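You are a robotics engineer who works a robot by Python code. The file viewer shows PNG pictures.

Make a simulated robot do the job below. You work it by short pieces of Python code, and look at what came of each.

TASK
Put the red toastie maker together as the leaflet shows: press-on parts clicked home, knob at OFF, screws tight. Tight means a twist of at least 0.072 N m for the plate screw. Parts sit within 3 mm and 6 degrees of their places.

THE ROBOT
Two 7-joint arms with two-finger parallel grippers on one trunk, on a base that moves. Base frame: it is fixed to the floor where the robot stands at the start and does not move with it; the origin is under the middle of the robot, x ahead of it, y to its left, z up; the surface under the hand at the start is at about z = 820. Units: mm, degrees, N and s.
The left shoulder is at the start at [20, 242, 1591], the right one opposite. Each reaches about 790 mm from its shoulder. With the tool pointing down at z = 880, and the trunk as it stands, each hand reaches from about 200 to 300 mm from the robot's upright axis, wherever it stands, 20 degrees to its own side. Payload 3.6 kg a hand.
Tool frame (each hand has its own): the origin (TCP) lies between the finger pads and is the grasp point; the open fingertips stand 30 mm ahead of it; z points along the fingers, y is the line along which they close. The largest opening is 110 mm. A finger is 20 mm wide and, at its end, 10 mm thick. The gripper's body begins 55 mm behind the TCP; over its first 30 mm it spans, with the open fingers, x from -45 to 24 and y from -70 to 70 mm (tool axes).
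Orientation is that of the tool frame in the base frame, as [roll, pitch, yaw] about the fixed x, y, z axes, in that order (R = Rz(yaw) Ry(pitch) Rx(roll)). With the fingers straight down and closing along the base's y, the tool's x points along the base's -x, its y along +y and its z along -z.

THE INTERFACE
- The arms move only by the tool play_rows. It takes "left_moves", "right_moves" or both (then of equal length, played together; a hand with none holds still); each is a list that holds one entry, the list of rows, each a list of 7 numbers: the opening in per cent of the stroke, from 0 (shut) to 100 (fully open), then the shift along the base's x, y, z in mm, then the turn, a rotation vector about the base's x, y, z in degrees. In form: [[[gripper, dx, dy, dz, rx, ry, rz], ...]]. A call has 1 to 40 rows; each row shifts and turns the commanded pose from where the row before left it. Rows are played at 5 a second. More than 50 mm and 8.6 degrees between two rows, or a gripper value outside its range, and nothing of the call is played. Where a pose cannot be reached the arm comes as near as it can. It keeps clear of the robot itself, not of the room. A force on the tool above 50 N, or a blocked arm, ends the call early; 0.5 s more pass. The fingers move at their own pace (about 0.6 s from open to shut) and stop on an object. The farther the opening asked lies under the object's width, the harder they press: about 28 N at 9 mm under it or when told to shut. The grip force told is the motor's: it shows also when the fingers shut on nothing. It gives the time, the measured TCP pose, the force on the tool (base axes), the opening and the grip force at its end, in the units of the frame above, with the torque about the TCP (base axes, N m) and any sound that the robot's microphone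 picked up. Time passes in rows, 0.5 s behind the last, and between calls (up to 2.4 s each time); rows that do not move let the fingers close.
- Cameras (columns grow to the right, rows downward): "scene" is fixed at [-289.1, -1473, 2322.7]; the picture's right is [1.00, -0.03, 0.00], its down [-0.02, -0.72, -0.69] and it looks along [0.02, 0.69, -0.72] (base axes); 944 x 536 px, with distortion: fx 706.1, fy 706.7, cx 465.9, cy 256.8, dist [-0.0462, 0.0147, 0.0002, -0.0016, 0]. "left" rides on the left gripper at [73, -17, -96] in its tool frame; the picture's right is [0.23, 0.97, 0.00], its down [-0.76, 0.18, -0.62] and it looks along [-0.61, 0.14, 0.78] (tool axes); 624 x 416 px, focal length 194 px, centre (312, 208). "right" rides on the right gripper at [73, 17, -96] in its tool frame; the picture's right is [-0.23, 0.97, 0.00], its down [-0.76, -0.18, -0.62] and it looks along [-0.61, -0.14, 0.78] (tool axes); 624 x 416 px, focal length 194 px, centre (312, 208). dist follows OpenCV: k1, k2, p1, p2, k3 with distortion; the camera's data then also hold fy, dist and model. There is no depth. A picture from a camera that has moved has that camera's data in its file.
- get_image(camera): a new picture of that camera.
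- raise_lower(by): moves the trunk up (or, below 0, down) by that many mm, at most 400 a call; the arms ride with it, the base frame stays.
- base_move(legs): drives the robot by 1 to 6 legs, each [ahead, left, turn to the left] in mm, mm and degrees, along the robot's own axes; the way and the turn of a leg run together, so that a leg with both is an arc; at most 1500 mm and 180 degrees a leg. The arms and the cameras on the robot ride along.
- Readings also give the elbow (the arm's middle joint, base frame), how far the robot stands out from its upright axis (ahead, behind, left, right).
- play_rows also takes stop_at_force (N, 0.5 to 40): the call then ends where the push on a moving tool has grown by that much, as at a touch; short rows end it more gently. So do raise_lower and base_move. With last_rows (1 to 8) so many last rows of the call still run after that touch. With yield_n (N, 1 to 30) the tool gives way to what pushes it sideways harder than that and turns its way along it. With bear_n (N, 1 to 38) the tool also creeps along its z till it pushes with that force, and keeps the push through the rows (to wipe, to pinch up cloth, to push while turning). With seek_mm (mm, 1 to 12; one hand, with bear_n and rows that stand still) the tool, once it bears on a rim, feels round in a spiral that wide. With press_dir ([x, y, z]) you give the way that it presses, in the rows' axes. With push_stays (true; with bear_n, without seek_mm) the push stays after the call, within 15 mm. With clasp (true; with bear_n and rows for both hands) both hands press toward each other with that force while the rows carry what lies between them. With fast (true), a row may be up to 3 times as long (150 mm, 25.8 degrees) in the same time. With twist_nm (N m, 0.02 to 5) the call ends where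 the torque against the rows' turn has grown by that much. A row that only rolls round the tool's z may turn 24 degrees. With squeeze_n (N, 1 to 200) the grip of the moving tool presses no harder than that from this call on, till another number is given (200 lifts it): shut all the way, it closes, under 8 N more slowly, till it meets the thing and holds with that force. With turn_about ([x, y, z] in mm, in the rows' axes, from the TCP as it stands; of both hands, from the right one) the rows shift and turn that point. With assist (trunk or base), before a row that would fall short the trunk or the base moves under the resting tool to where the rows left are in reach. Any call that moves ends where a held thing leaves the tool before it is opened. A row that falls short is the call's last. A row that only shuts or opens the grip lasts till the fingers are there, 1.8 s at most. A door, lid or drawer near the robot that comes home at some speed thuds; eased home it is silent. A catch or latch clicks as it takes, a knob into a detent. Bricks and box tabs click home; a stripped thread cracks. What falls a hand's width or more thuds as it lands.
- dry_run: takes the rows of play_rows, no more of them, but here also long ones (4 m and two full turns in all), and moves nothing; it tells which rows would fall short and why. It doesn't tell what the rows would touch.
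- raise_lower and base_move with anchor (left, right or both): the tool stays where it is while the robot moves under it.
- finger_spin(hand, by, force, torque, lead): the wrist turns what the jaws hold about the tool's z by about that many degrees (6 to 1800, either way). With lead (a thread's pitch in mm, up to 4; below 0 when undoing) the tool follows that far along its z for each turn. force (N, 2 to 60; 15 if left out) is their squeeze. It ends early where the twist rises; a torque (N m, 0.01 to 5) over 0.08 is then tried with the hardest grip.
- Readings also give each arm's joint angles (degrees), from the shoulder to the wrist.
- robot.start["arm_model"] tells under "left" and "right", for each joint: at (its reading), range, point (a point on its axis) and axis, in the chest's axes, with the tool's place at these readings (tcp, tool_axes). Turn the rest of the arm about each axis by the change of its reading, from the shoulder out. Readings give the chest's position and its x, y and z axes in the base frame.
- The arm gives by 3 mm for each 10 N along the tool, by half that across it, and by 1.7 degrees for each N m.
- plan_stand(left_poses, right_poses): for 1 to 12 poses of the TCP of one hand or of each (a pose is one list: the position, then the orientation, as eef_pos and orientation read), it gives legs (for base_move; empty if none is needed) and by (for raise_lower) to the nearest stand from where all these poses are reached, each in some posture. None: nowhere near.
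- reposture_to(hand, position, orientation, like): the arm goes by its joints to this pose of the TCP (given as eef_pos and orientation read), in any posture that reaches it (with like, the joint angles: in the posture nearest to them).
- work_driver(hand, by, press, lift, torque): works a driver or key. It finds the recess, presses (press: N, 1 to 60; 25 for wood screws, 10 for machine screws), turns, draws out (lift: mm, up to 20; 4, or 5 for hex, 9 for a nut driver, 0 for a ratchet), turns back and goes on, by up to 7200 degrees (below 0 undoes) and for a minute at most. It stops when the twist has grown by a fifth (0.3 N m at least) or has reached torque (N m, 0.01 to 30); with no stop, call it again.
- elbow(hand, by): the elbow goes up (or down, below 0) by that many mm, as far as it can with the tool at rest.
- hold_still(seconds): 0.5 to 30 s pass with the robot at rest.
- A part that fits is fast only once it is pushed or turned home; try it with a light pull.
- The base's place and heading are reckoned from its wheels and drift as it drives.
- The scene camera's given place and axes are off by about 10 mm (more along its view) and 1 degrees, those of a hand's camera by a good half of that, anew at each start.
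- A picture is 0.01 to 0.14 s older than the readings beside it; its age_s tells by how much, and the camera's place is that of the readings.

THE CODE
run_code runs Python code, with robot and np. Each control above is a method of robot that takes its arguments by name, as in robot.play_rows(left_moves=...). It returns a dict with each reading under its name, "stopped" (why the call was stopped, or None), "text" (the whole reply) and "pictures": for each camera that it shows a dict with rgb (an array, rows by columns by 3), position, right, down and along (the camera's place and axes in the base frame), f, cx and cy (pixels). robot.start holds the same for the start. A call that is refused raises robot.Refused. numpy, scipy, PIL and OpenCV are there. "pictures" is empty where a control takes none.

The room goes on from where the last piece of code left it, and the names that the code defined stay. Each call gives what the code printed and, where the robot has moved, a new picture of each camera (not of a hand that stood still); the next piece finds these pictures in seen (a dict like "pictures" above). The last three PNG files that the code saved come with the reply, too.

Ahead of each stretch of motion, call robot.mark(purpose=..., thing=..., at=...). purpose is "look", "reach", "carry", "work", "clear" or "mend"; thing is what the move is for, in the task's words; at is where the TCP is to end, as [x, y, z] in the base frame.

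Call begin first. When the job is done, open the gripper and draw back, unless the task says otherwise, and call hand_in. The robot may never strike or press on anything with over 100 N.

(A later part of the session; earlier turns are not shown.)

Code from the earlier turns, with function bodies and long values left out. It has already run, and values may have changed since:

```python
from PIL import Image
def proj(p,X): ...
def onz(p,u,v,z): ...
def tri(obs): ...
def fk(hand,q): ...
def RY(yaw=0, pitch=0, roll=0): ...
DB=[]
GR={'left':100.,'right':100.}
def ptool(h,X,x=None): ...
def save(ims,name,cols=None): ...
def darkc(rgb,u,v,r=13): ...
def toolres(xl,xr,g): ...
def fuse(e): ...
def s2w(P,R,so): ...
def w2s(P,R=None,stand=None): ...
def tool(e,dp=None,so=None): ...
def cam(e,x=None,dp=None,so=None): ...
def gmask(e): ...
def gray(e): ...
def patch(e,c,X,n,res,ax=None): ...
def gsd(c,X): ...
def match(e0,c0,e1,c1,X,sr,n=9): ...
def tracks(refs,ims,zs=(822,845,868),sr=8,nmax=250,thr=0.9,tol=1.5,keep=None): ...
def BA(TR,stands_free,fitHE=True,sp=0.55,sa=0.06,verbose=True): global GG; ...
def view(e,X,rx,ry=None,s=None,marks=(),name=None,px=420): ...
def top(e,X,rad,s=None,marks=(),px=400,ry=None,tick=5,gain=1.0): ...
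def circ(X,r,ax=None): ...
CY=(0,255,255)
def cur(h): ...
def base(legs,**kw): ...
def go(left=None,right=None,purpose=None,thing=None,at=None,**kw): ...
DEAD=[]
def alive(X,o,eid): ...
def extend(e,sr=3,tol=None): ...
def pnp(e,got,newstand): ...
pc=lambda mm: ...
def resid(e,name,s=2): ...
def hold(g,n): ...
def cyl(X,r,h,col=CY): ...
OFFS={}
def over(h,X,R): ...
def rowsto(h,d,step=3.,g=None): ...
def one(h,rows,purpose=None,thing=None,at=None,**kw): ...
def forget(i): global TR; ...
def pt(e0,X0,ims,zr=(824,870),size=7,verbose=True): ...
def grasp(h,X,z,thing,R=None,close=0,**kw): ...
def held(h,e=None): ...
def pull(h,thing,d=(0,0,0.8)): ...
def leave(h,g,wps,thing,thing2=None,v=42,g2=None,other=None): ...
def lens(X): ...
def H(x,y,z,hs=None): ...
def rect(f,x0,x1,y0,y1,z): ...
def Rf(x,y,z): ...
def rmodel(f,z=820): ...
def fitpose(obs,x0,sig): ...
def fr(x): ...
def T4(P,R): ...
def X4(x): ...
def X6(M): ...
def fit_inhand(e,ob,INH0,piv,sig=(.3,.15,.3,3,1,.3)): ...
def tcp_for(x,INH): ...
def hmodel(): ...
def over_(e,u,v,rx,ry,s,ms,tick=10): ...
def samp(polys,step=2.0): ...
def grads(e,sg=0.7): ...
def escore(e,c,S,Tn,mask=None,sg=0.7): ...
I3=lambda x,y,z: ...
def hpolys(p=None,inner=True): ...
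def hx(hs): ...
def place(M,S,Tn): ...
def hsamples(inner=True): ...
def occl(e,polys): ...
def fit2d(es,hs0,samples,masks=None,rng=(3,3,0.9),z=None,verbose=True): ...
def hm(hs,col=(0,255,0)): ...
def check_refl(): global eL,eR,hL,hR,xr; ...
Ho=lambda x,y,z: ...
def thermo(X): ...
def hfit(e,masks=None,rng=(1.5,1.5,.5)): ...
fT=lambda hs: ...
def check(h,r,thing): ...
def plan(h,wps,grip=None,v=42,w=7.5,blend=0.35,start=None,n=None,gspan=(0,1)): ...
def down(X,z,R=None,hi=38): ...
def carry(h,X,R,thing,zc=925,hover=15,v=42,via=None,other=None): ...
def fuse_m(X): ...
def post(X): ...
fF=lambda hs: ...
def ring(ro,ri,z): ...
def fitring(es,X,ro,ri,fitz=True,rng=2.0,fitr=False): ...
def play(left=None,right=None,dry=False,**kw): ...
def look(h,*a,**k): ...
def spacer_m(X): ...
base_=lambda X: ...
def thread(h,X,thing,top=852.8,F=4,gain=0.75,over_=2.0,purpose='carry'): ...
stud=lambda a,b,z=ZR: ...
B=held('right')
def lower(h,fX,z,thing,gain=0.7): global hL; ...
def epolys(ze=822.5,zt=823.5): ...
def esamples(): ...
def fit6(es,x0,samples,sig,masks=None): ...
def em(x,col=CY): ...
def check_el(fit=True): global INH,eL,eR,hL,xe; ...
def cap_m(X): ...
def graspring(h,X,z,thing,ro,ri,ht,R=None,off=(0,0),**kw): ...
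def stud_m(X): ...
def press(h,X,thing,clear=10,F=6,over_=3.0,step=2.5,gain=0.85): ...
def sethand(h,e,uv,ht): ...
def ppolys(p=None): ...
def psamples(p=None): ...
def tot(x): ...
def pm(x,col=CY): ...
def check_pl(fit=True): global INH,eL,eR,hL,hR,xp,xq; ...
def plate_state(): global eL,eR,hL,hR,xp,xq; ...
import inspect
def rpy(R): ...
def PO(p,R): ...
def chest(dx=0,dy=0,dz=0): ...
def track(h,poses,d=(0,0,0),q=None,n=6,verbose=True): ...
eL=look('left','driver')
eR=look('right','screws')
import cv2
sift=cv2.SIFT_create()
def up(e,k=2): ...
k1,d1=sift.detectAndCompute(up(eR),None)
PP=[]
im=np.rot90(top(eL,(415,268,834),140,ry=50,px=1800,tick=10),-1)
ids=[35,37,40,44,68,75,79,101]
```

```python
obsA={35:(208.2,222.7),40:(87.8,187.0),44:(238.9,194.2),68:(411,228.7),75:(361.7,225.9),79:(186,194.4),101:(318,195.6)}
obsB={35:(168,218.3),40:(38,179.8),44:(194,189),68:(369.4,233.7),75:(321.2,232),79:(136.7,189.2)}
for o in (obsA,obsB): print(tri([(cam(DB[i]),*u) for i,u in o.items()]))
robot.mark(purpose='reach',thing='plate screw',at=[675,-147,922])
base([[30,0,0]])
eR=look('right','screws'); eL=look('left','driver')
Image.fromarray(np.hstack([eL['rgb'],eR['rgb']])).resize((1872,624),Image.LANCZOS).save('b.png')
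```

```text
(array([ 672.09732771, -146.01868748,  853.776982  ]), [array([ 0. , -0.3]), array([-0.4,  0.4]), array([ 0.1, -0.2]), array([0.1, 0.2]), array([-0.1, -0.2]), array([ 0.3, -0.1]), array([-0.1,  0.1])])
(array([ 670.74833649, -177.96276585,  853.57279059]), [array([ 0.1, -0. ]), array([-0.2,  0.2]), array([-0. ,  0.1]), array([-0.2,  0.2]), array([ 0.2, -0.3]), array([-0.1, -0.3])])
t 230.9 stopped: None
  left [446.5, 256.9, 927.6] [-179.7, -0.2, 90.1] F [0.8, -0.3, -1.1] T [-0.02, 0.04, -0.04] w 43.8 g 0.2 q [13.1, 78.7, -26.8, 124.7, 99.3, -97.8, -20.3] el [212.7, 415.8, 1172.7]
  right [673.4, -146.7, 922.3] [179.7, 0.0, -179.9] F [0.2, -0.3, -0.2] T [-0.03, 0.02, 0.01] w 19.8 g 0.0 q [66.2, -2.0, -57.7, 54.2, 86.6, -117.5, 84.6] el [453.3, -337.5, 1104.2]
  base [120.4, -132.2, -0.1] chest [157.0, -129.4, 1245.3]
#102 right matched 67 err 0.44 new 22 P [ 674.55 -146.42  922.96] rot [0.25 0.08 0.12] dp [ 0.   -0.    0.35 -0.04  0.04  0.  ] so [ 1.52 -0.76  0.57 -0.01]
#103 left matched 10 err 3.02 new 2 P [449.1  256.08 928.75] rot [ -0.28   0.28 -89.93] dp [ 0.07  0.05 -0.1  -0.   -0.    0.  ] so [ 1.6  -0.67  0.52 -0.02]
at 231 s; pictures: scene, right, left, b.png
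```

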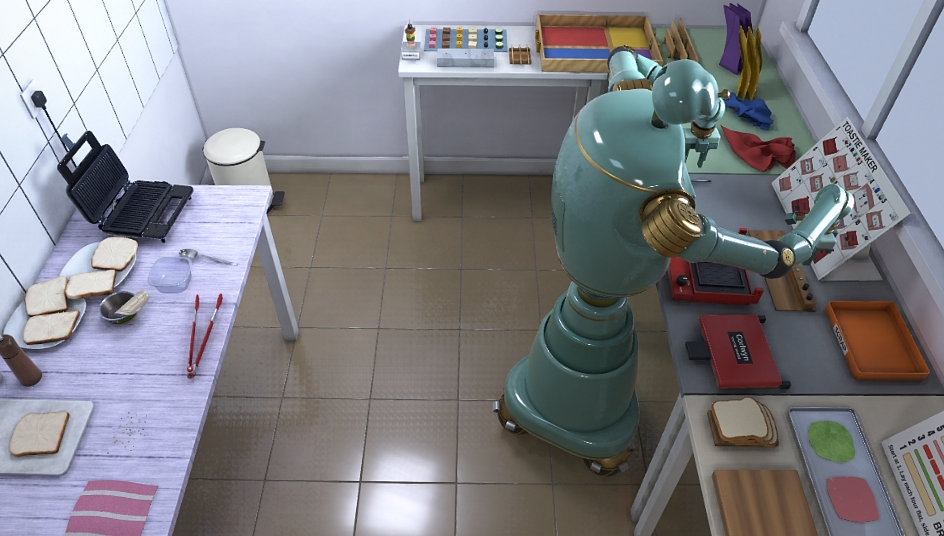

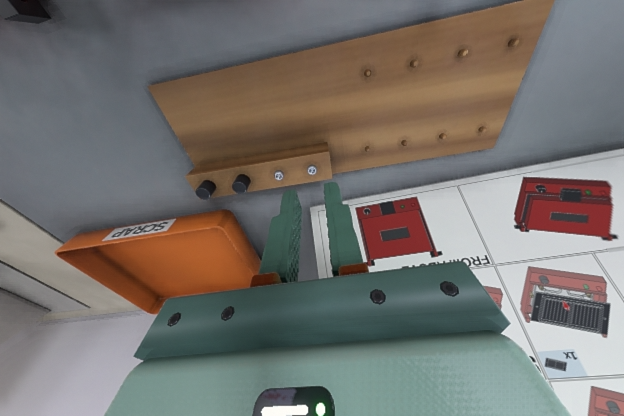

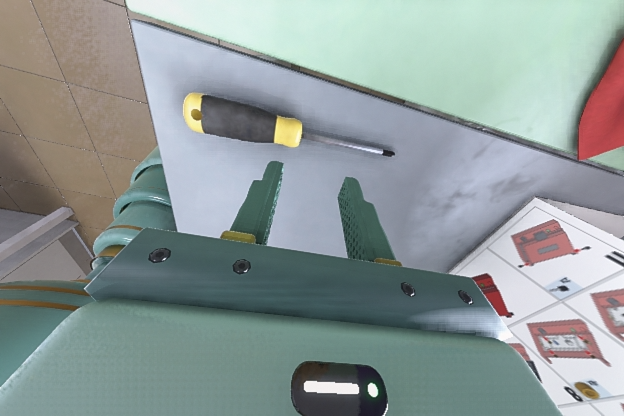

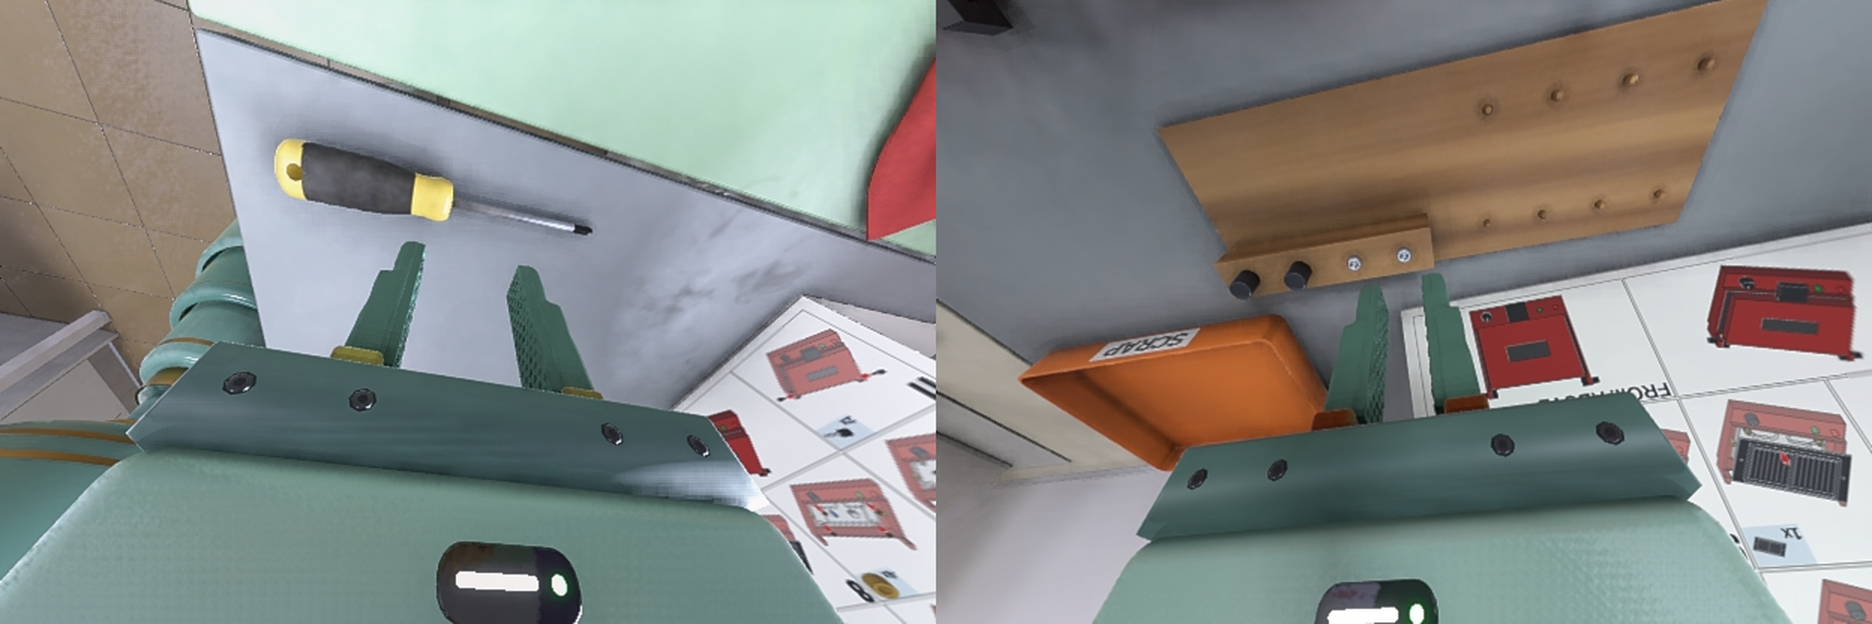

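```python
SA=np.array([672.1,-146.0,853.7]); SB=np.array([670.75,-178.0,853.6])
ids=[35,40,44,68,79,102]
def sm(S,r=4.0,h=4.0): return cyl(S-[0,0,h],r,h)
save([view(DB[i],SA-[0,0,1.5],11,px=330,marks=sm(SA)) for i in ids]+[view(DB[i],SB-[0,0,1.5],11,px=330,marks=sm(SB)) for i in ids],'a.png',6)
save([top(DB[i],(672,-180,849),28,ry=75,px=960,gain=1.3) for i in ids],'b.png',2)
```

```text
at 231 s; pictures: a.png, b.png
```

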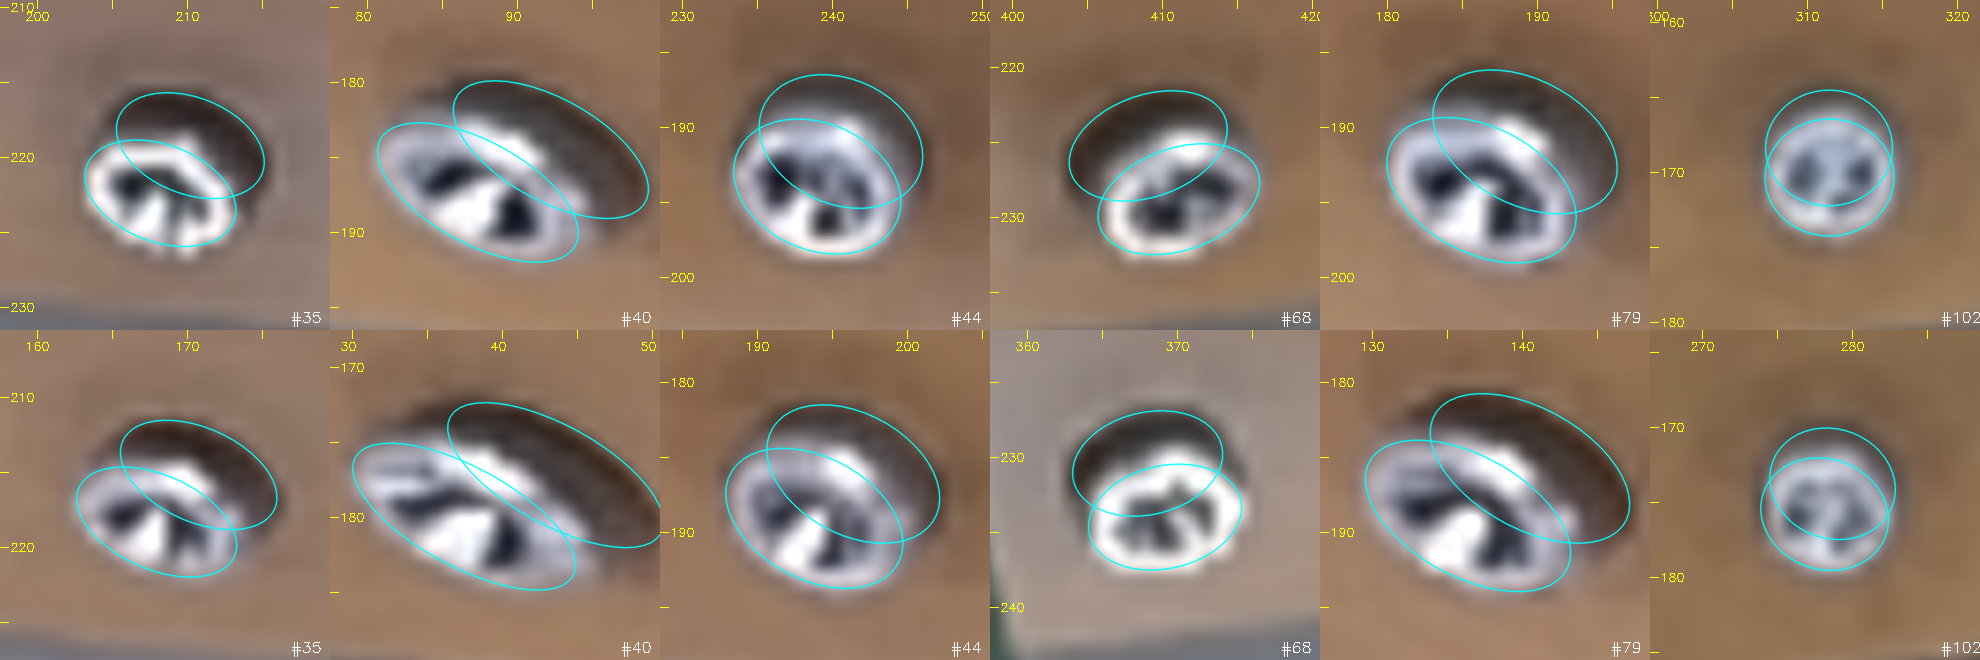

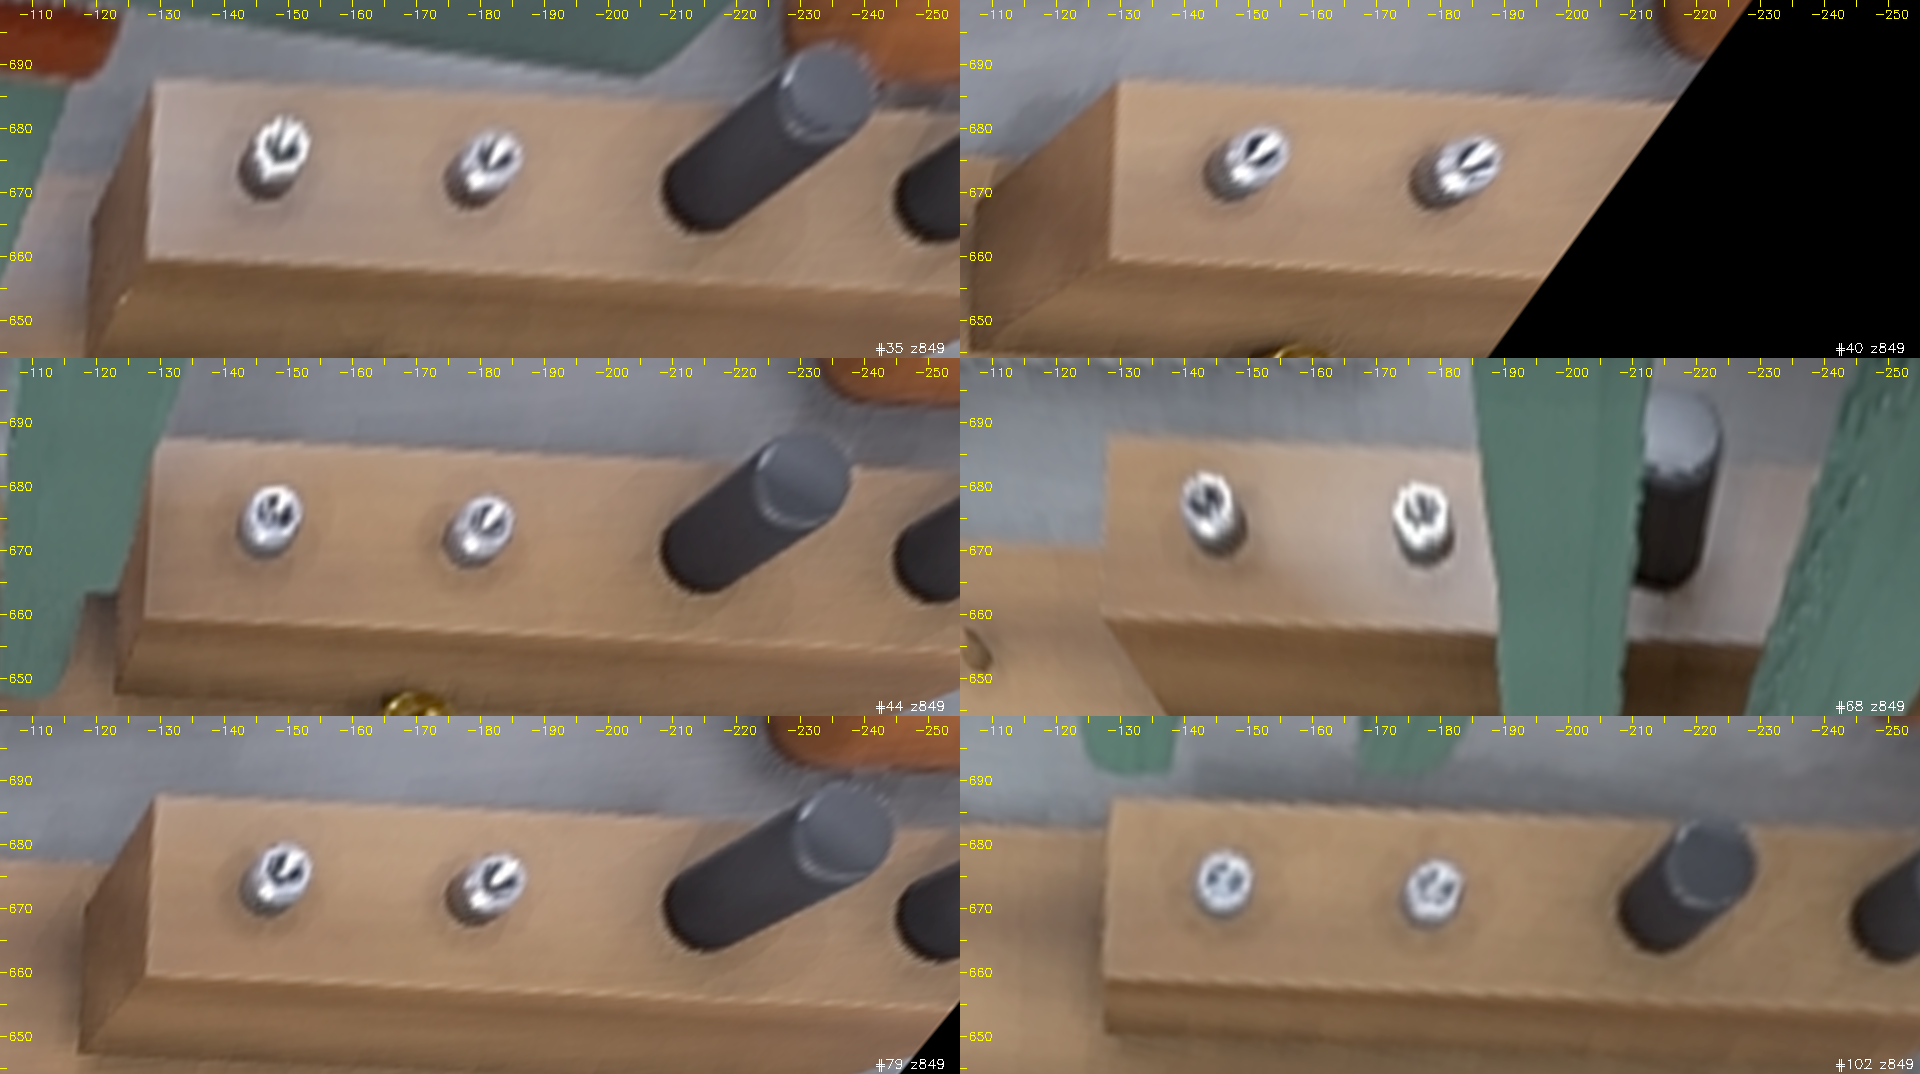

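```python
ZB=849.8
P=cur('right')[0]
rows=plan('right',[((SA[0],SA[1],898),RY(0),12),((SA[0],SA[1],ZB+31.6),None,5)],grip=pc(17))
one('right',rows,'reach','plate screw',(SA[0],SA[1],ZB+30.5))
eR=look('right','screw low',new=False,full=False); print('to go',(SA-tool(eR)[0]).round(2))
save([view(eR,SA,20,px=600,marks=sm(SA))],'a.png')
```

```text
dry: every row is in reach
t 232.7 stopped: None
  right [670.7, -145.4, 881.9] [179.7, 0.0, -179.9] F [-0.8, -0.6, 0.4] T [0.03, 0.01, 0.03] w 17.4 g 0.1 q [63.6, -3.2, -59.1, 49.5, 80.8, -109.6, 78.6] el [448.0, -329.6, 1092.2]
  > right joints allow a turn about the tool's z of: [90.0, -250.0]
  base [120.3, -132.2, -0.1] chest [155.9, -129.7, 1245.2]
#104 right matched 91 err 0.37 new 0 P [ 671.57 -146.22  882.23] rot [0.26 0.02 0.17] dp [-0.12 -0.28 -0.22 -0.01  0.05  0.03] so [ 1.6  -0.67  0.52 -0.02]
to go [  0.53   0.22 -28.53]
at 233 s; pictures: scene, right, a.png
```

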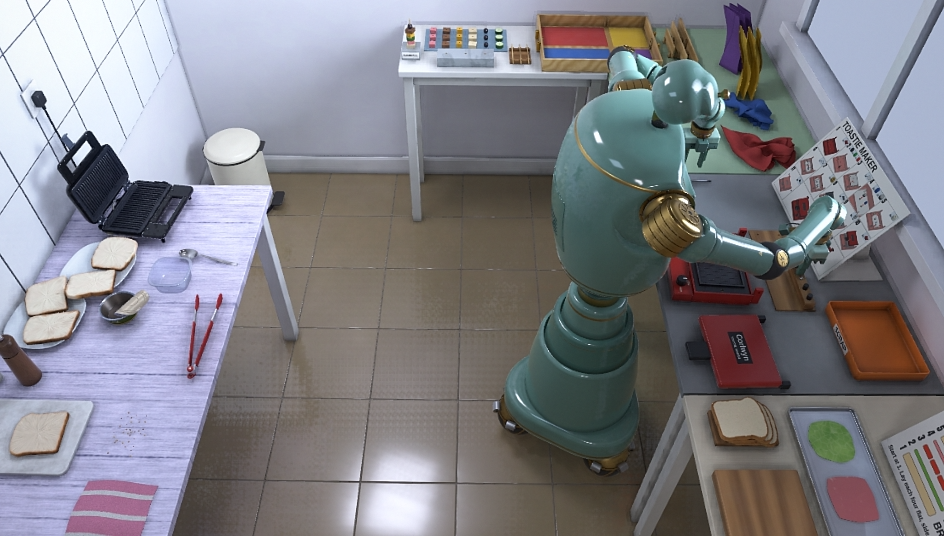

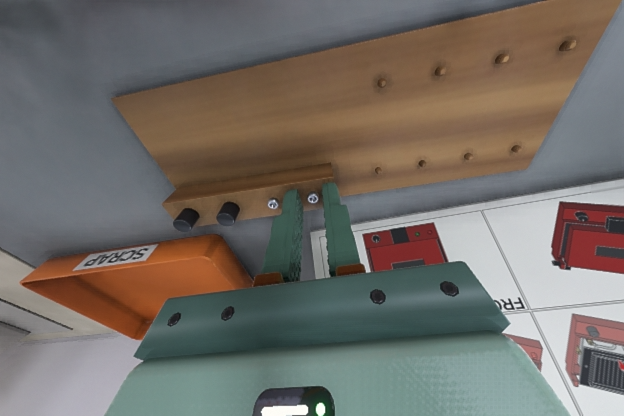

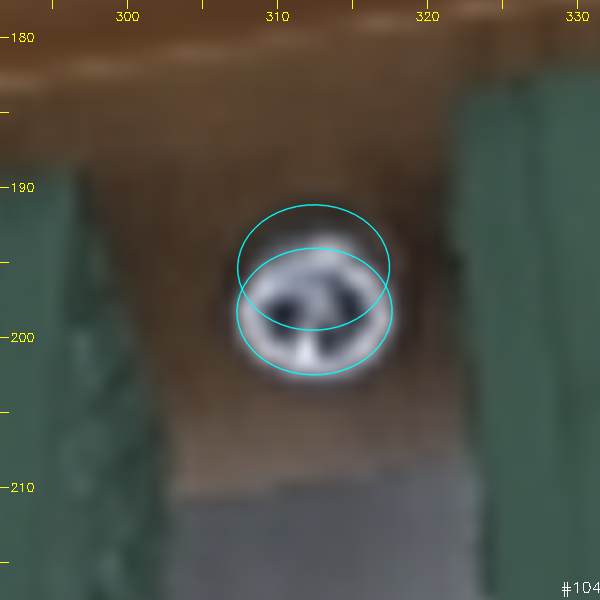

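```python
one('right',[[GR['right'],0.3,0.1,-2.0,0,0,0]]+hold(GR['right'],1)+hold(0,1),nodry=True)
eR=look('right','screw gripped',new=False,full=False); P,R=tool(eR); print(R.T@(SA-P))
save([view(eR,SA,20,px=600,marks=sm(SA))],'a.png')
```

```text
t 233.8 stopped: None
  right [671.9, -146.6, 882.8] [179.9, 0.0, -180.0] F [-1.2, -0.3, 4.4] T [-0.06, 0.06, 0.02] w 8.0 g 27.9 q [63.7, -3.5, -59.1, 48.6, 80.5, -109.2, 78.2] el [446.1, -326.0, 1092.2]
  > left_mean force: [-0.23, 0.09, 0.06]
  > right_mean force: [-1.08, -0.71, 4.54]
  > right joints allow a turn about the tool's z of: [90.0, -250.0]
  base [120.3, -132.2, -0.1] chest [155.4, -129.7, 1245.3]
#105 right matched 86 err 0.46 new 0 P [ 671.91 -146.61  881.  ] rot [0.06 0.03 0.16] dp [-0.98 -0.15 -1.8  -0.06  0.02  0.15] so [ 1.6  -0.67  0.52 -0.02]
[-0.20430337  0.57812152 27.29675969]
at 234 s; pictures: scene, right, a.png
```

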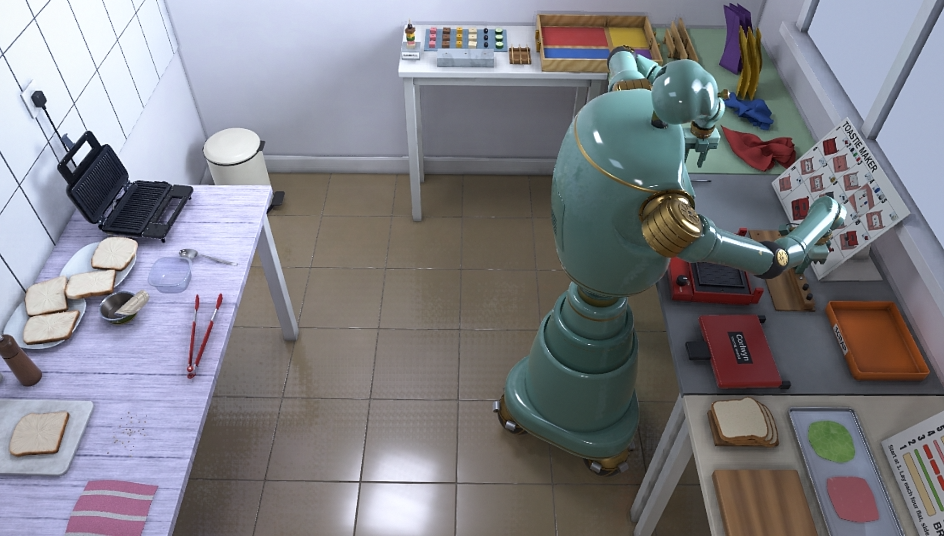

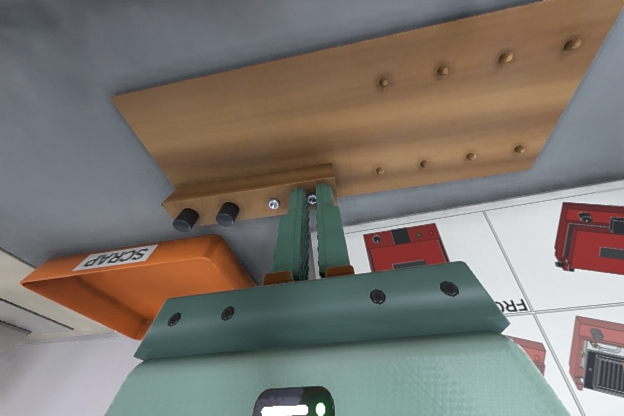

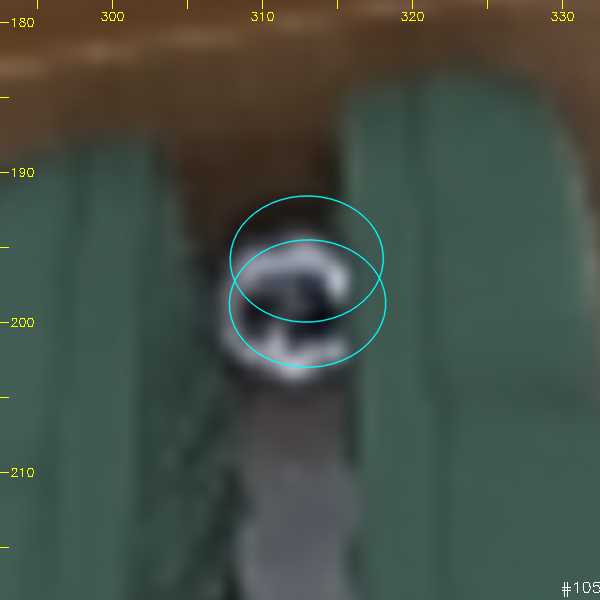

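```python
OFFS['right']=np.array([-0.2,0.1,31.0]); 
DEAD.append((660,684,-158,-134,105))
XA=H(0,103,857.8); RS=RY(-95.3); P=cur('right')[0]; T=over('right',XA+[0,0,30],RS)
w=[((P[0],P[1],P[2]+26),RY(0),12),((P[0]-12,P[1]+5,932),RY(-6),25),((T[0]+18,T[1]-8,938),RY(-88)),((T[0],T[1],T[2]+10),RS,16),(T,None,7)]
rows=plan('right',w); print(len(rows))
one('right',rows,'carry','plate screw',T)
eR=look('right','screw over'); print(held('right').round(2),XA)
hR=hfit(eR)
Image.fromarray(eR['rgb']).resize((1248,832),Image.LANCZOS).save('b.png')
B=held('right')
save([view(eR,B+[0,0,-14],28,px=840,marks=[(circ(XA,2.75),CY)]+cyl(B,4.1,4)+[([B,B-[0,0,10]],(255,0,255))])],'a.png')
```

```text
19
dry: right hand would fall short: row 15, 16, 17 (row 15: joint 2, 7 at its end (1 is at the shoulder); short by 18.0 mm and 6.0 degrees; another posture of the arm reaches the last pose; with assist the robot looks for a place from which the rows are in reach)
Traceback (most recent call last):
  File "code113", line 6, in <module>
    one('right',rows,'carry','plate screw',T)
    ~~~^^^^^^^^^^^^^^^^^^^^^^^^^^^^^^^^^^^^^^
  File "code25", line 6, in one
    return go(rows if h=='left' else None,rows if h=='right' else None,purpose,thing,at,**kw)
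  File "code19", line 20, in go
    if 'every row' not in r['text']: raise RuntimeError('not in reach')
                                     ^^^^^^^^^^^^^^^^^^^^^^^^^^^^^^^^^^
RuntimeError: not in reach
at 234 s; pictures: scene
```

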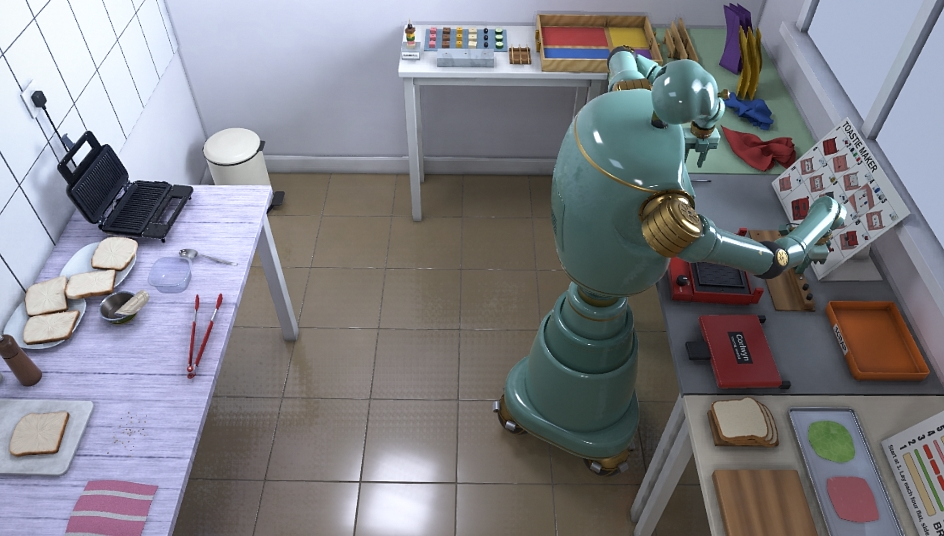

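```python
RS=RY(84.7); P=cur('right')[0]; T=over('right',XA+[0,0,30],RS)
w=[((P[0],P[1],P[2]+26),RY(0),12),((P[0]-12,P[1]+5,932),RY(6),25),((T[0]+18,T[1]-8,938),RY(78)),((T[0],T[1],T[2]+10),RS,16),(T,None,7)]
rows=plan('right',w); print(len(rows))
one('right',rows,'carry','plate screw',T)
eR=look('right','screw over'); print(held('right').round(2),XA)
hR=hfit(eR)
Image.fromarray(eR['rgb']).resize((1248,832),Image.LANCZOS).save('b.png')
B=held('right')
save([view(eR,B+[0,0,-14],28,px=840,marks=[(circ(XA,2.75),CY)]+cyl(B,4.1,4)+[([B,B-[0,0,10]],(255,0,255))])],'a.png')
```

```text
17
dry: every row is in reach
t 237.7 stopped: None
  right [450.3, -18.9, 916.4] [179.9, 0.2, -95.6] F [0.5, -0.7, 0.0] T [0.01, -0.01, 0.0] w 8.0 g 28.1 q [52.8, -8.5, -74.1, 89.5, 96.2, -135.9, 51.2] el [403.4, -296.4, 1041.7]
  > right joints allow a turn about the tool's z of: [120.0, -220.0]
  base [120.3, -132.2, -0.1] chest [155.5, -129.3, 1245.6]
#106 right matched 46 err 0.69 new 4 P [451.39 -19.07 917.51] rot [ 0.07 -0.21 84.49] dp [ 0.04  0.41  0.37  0.06 -0.02  0.01] so [ 1.38 -0.87  0.2   0.05]
[451.28 -18.75 886.51] [450.80744006 -19.34992217 857.8       ]
fit [106] [ 441.3  -122.37   -5.28] 1426 median 1019
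at 238 s; pictures: scene, right, b.png, a.png
```

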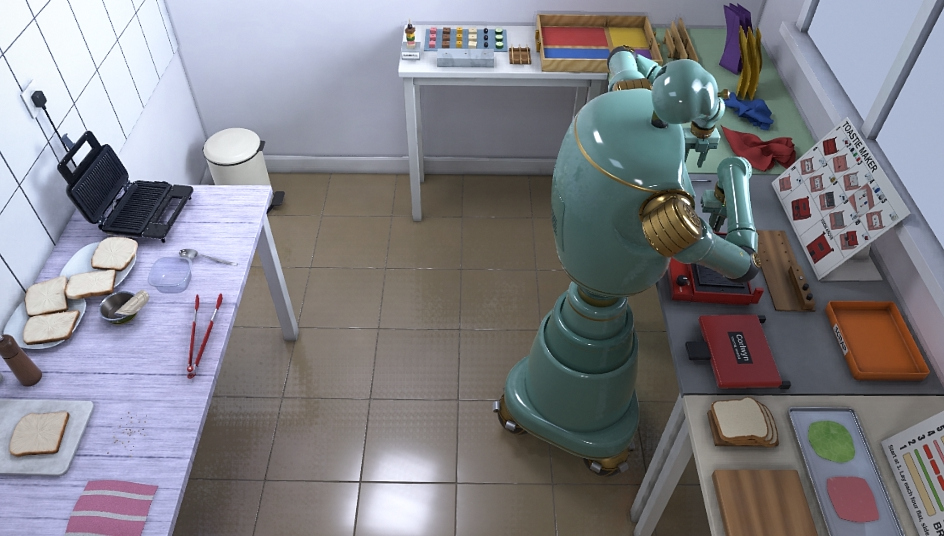

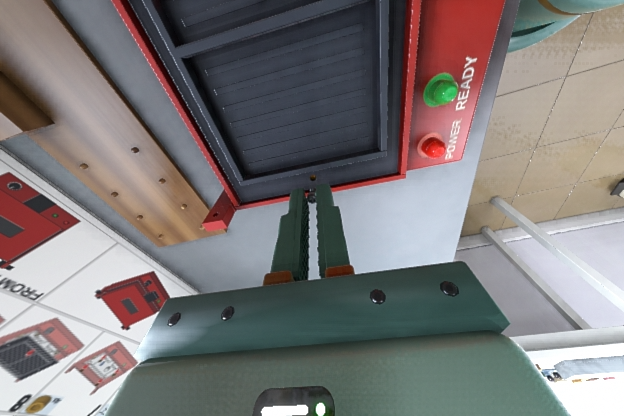

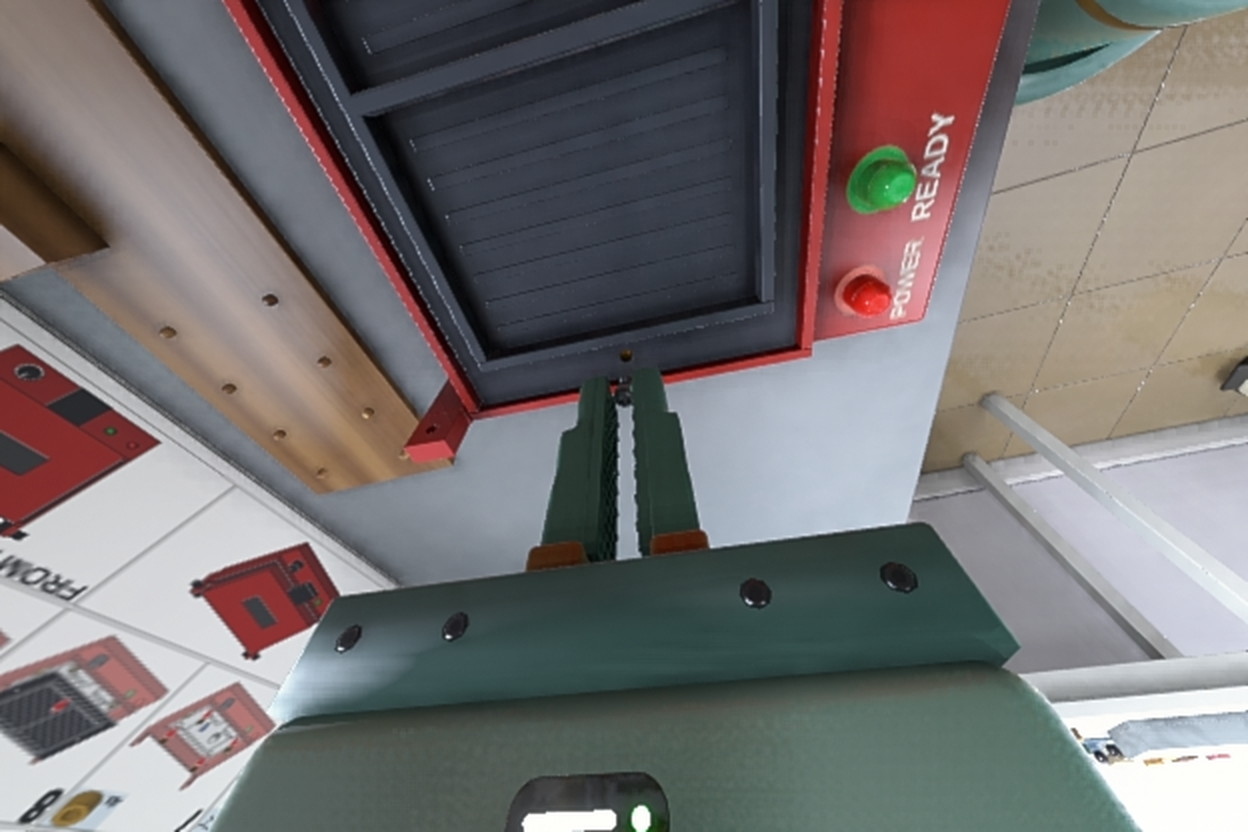

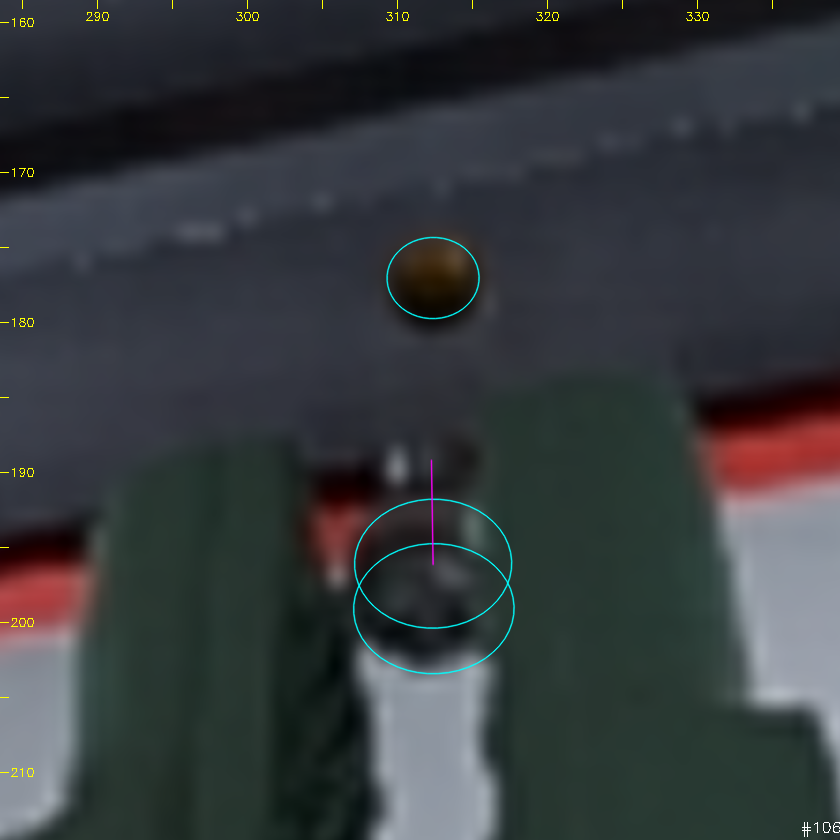

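```python
def avg(h,n=8):
    return np.mean([robot.get_image(camera=h)['pictures'][h]['rgb'].astype(float) for _ in range(n)],0)
def bright(e,A,g=2.0,lo=0,hi=255):
    d=dict(e); d['rgb']=(255*np.clip((A-lo)/(hi-lo),0,1)**(1/g)).astype(np.uint8); return d
A=avg('right'); b=bright(eR,A,1.4,5,130)
save([view(b,B+[0,0,-12],20,px=800),view(b,B+[0,0,-12],20,px=800,marks=[(circ(XA,2.75),CY),(circ(XA-[0,0,4],2.75),(255,255,0))]+cyl(B,4.1,4)+[(circ(B-[0,0,10],2),(255,0,255))])],'a.png')
print(proj(cam(eL),B))
```

```text
[274.51969472 319.7021098 ]
at 238 s; pictures: a.png
```

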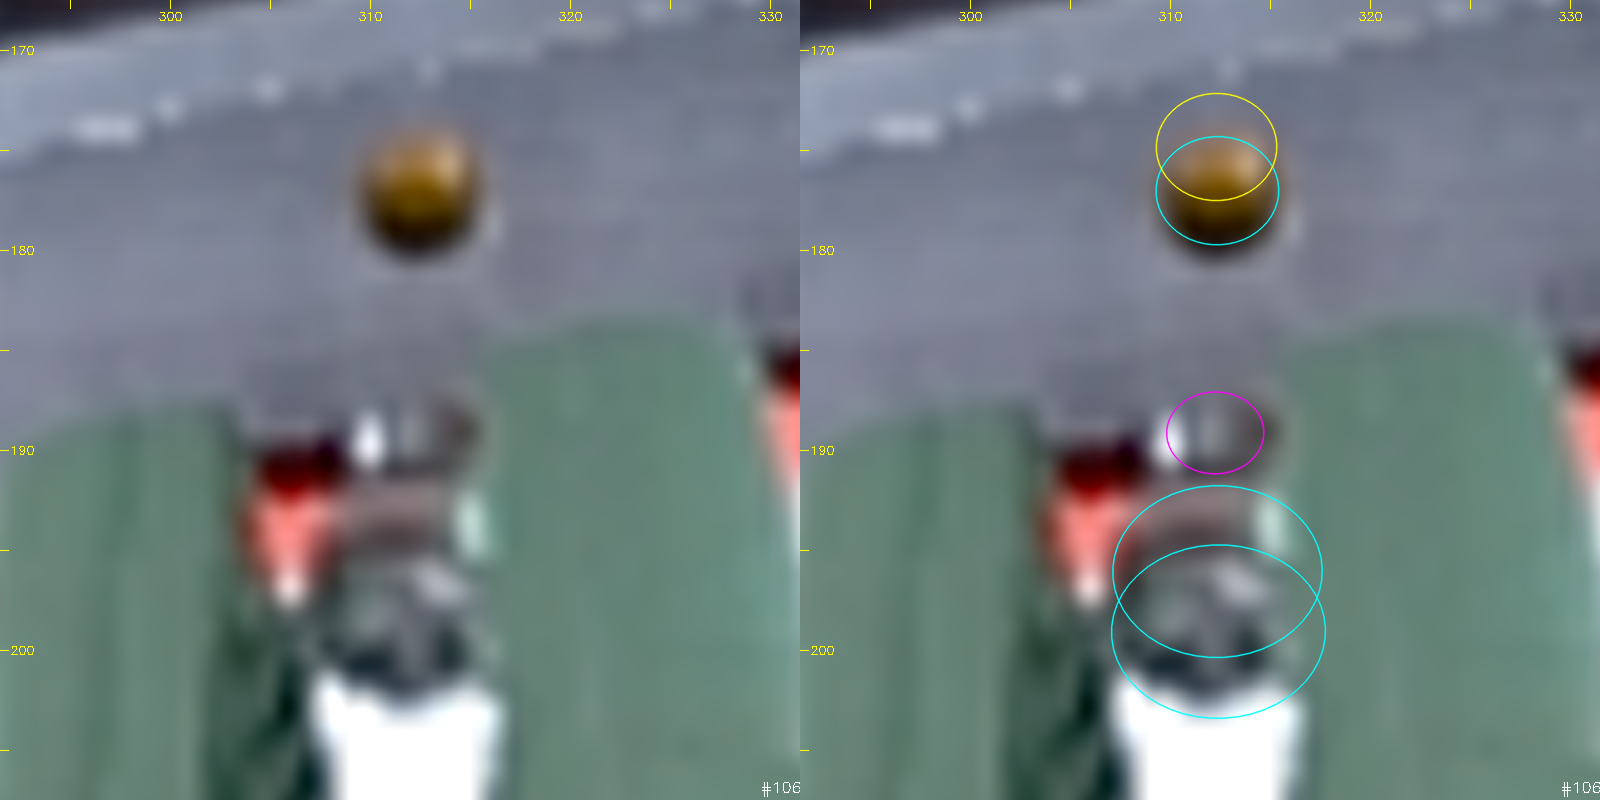

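```python
XA=onz(cam(eR),312.4,177.3,857.8); print(XA, H(0,103,857.8,hR))
OFFS['right']=np.array([0.0,0.0,31.0]); LS=10.
d=XA+[0,0,LS+2.5]-held('right'); print(d)
P=cur('right')[0]
one('right',plan('right',[(P+[d[0],d[1],d[2]*.5],RS),(P+d,None)],v=6),'carry','plate screw',P+d)
eR=look('right','screw low',new=False,full=False); h2=hfit(eR,rng=(1.2,1.2,.4)); XA2=XA+H(0,103,0,h2)-H(0,103,0,hR)
B=held('right'); print('to go',(XA-B).round(2),(XA2-B).round(2))
b=bright(eR,avg('right'),1.4,5,130)
save([view(b,B+[0,0,-6],16,px=800),view(b,B+[0,0,-6],16,px=800,marks=[(circ(XA,2.85),CY)]+cyl(B,4.1,4)+[(circ(B-[0,0,10],2.4),(255,0,255))])],'a.png')
```

```text
[450.85685581 -19.11139852 857.8       ] [450.77415542 -19.80353245 857.8       ]
[ -0.50301775  -0.15634057 -16.20909145]
dry: every row is in reach
t 238.8 stopped: None
  right [451.2, -18.9, 900.1] [179.9, 0.2, -95.7] F [1.1, 0.0, -0.2] T [-0.01, 0.0, 0.01] w 8.0 g 28.0 q [50.8, -8.4, -74.3, 88.2, 92.1, -133.4, 48.0] el [395.6, -298.0, 1035.4]
  > right joints allow a turn about the tool's z of: [120.0, -220.0]
  base [120.3, -132.2, -0.1] chest [155.5, -129.4, 1245.6]
#107 right matched 49 err 0.4 new 0 P [451.87 -20.08 901.15] rot [ 0.08 -0.21 84.43] dp [-0.02  0.09 -0.16  0.03  0.02 -0.03] so [ 1.38 -0.87  0.2   0.05]
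fit [107] [ 441.37 -122.48   -5.45] 1387 median 1021
to go [ -0.98   0.85 -12.35] [ -0.61   0.71 -12.35]
at 239 s; pictures: scene, right, a.png
```

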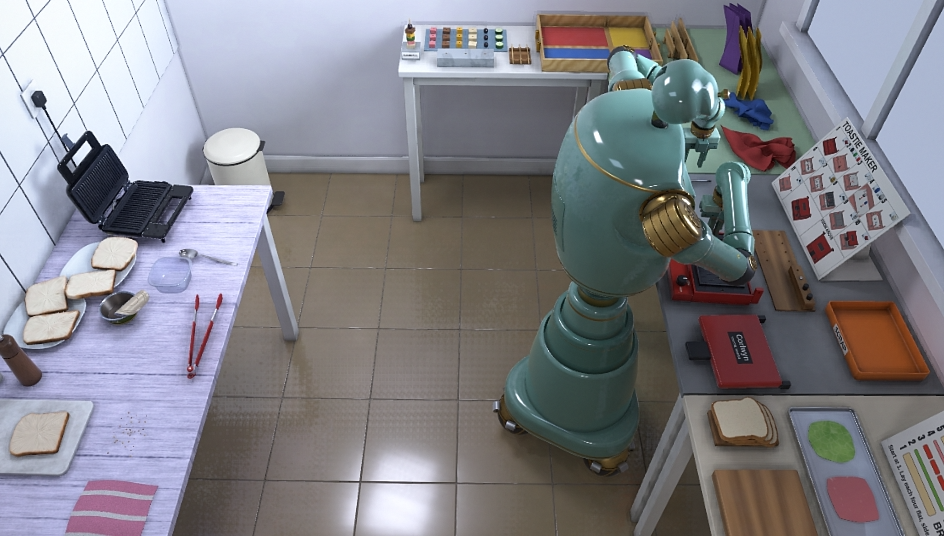

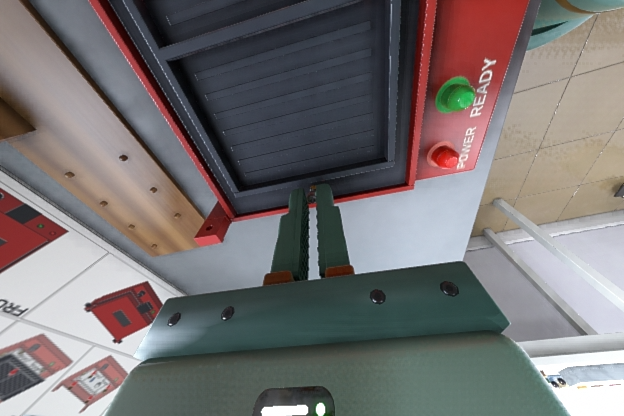

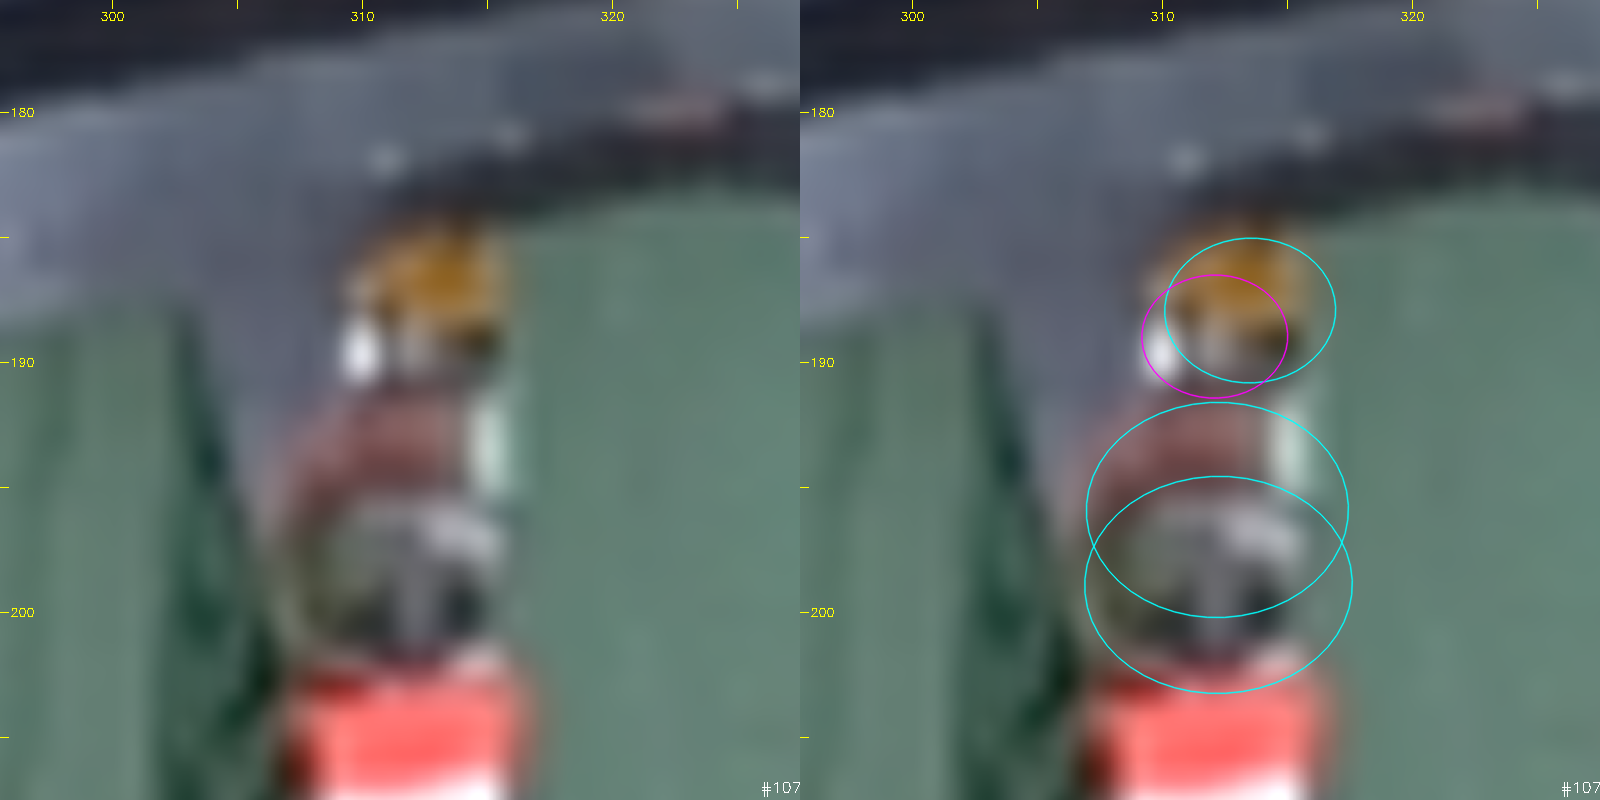

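```python
g=GR['right']
rows=[[g,-0.6,0.55,-0.6,0,0,0],[g,0,0,-0.8,0,0,0]]+rowsto('right',(0,0,-9),1.5)
r=one('right',rows,'carry','plate screw',XA+[0,0,36],stop_at_force=2.5)
eR=look('right','screw in',new=False,full=False); B=held('right'); print('head underside',B.round(2),'to go',(XA-B).round(2))
b=bright(eR,avg('right'),1.4,5,130)
save([view(b,B+[0,0,-4],16,px=800),view(b,B+[0,0,-4],16,px=800,marks=[(circ(XA,2.85),CY)]+cyl(B,4.1,4))],'a.png')
```

```text
dry: every row is in reach
t 240.8 stopped: stopped in row 8 (right hand): the force on the tool changed by as much as was asked; the commanded pose now lies on the row's line, as far along as the tool got
  right [448.5, -17.8, 893.6] [179.9, 0.2, -95.6] F [0.0, -1.3, -2.0] T [-0.01, 0.01, -0.02] w 8.0 g 28.0 q [49.8, -8.5, -74.6, 87.2, 90.1, -132.0, 46.4] el [393.4, -298.4, 1031.0]
  > right joints allow a turn about the tool's z of: [120.0, -210.0]
  > stopped in row 8 (right hand): the force on the tool changed by as much as was asked; the commanded pose now lies on the row's line, as far along as the tool got
  base [120.2, -132.2, -0.1] chest [155.5, -129.4, 1245.6]
#108 right matched 48 err 0.39 new 0 P [450.93 -18.93 892.83] rot [ 0.15 -0.15 84.46] dp [ 0.73 -0.4  -1.    0.01  0.02 -0.07] so [ 1.38 -0.87  0.2   0.05]
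head underside [450.86 -18.84 861.83] to go [-0.   -0.27 -4.03]
at 241 s; pictures: scene, right, a.png
```

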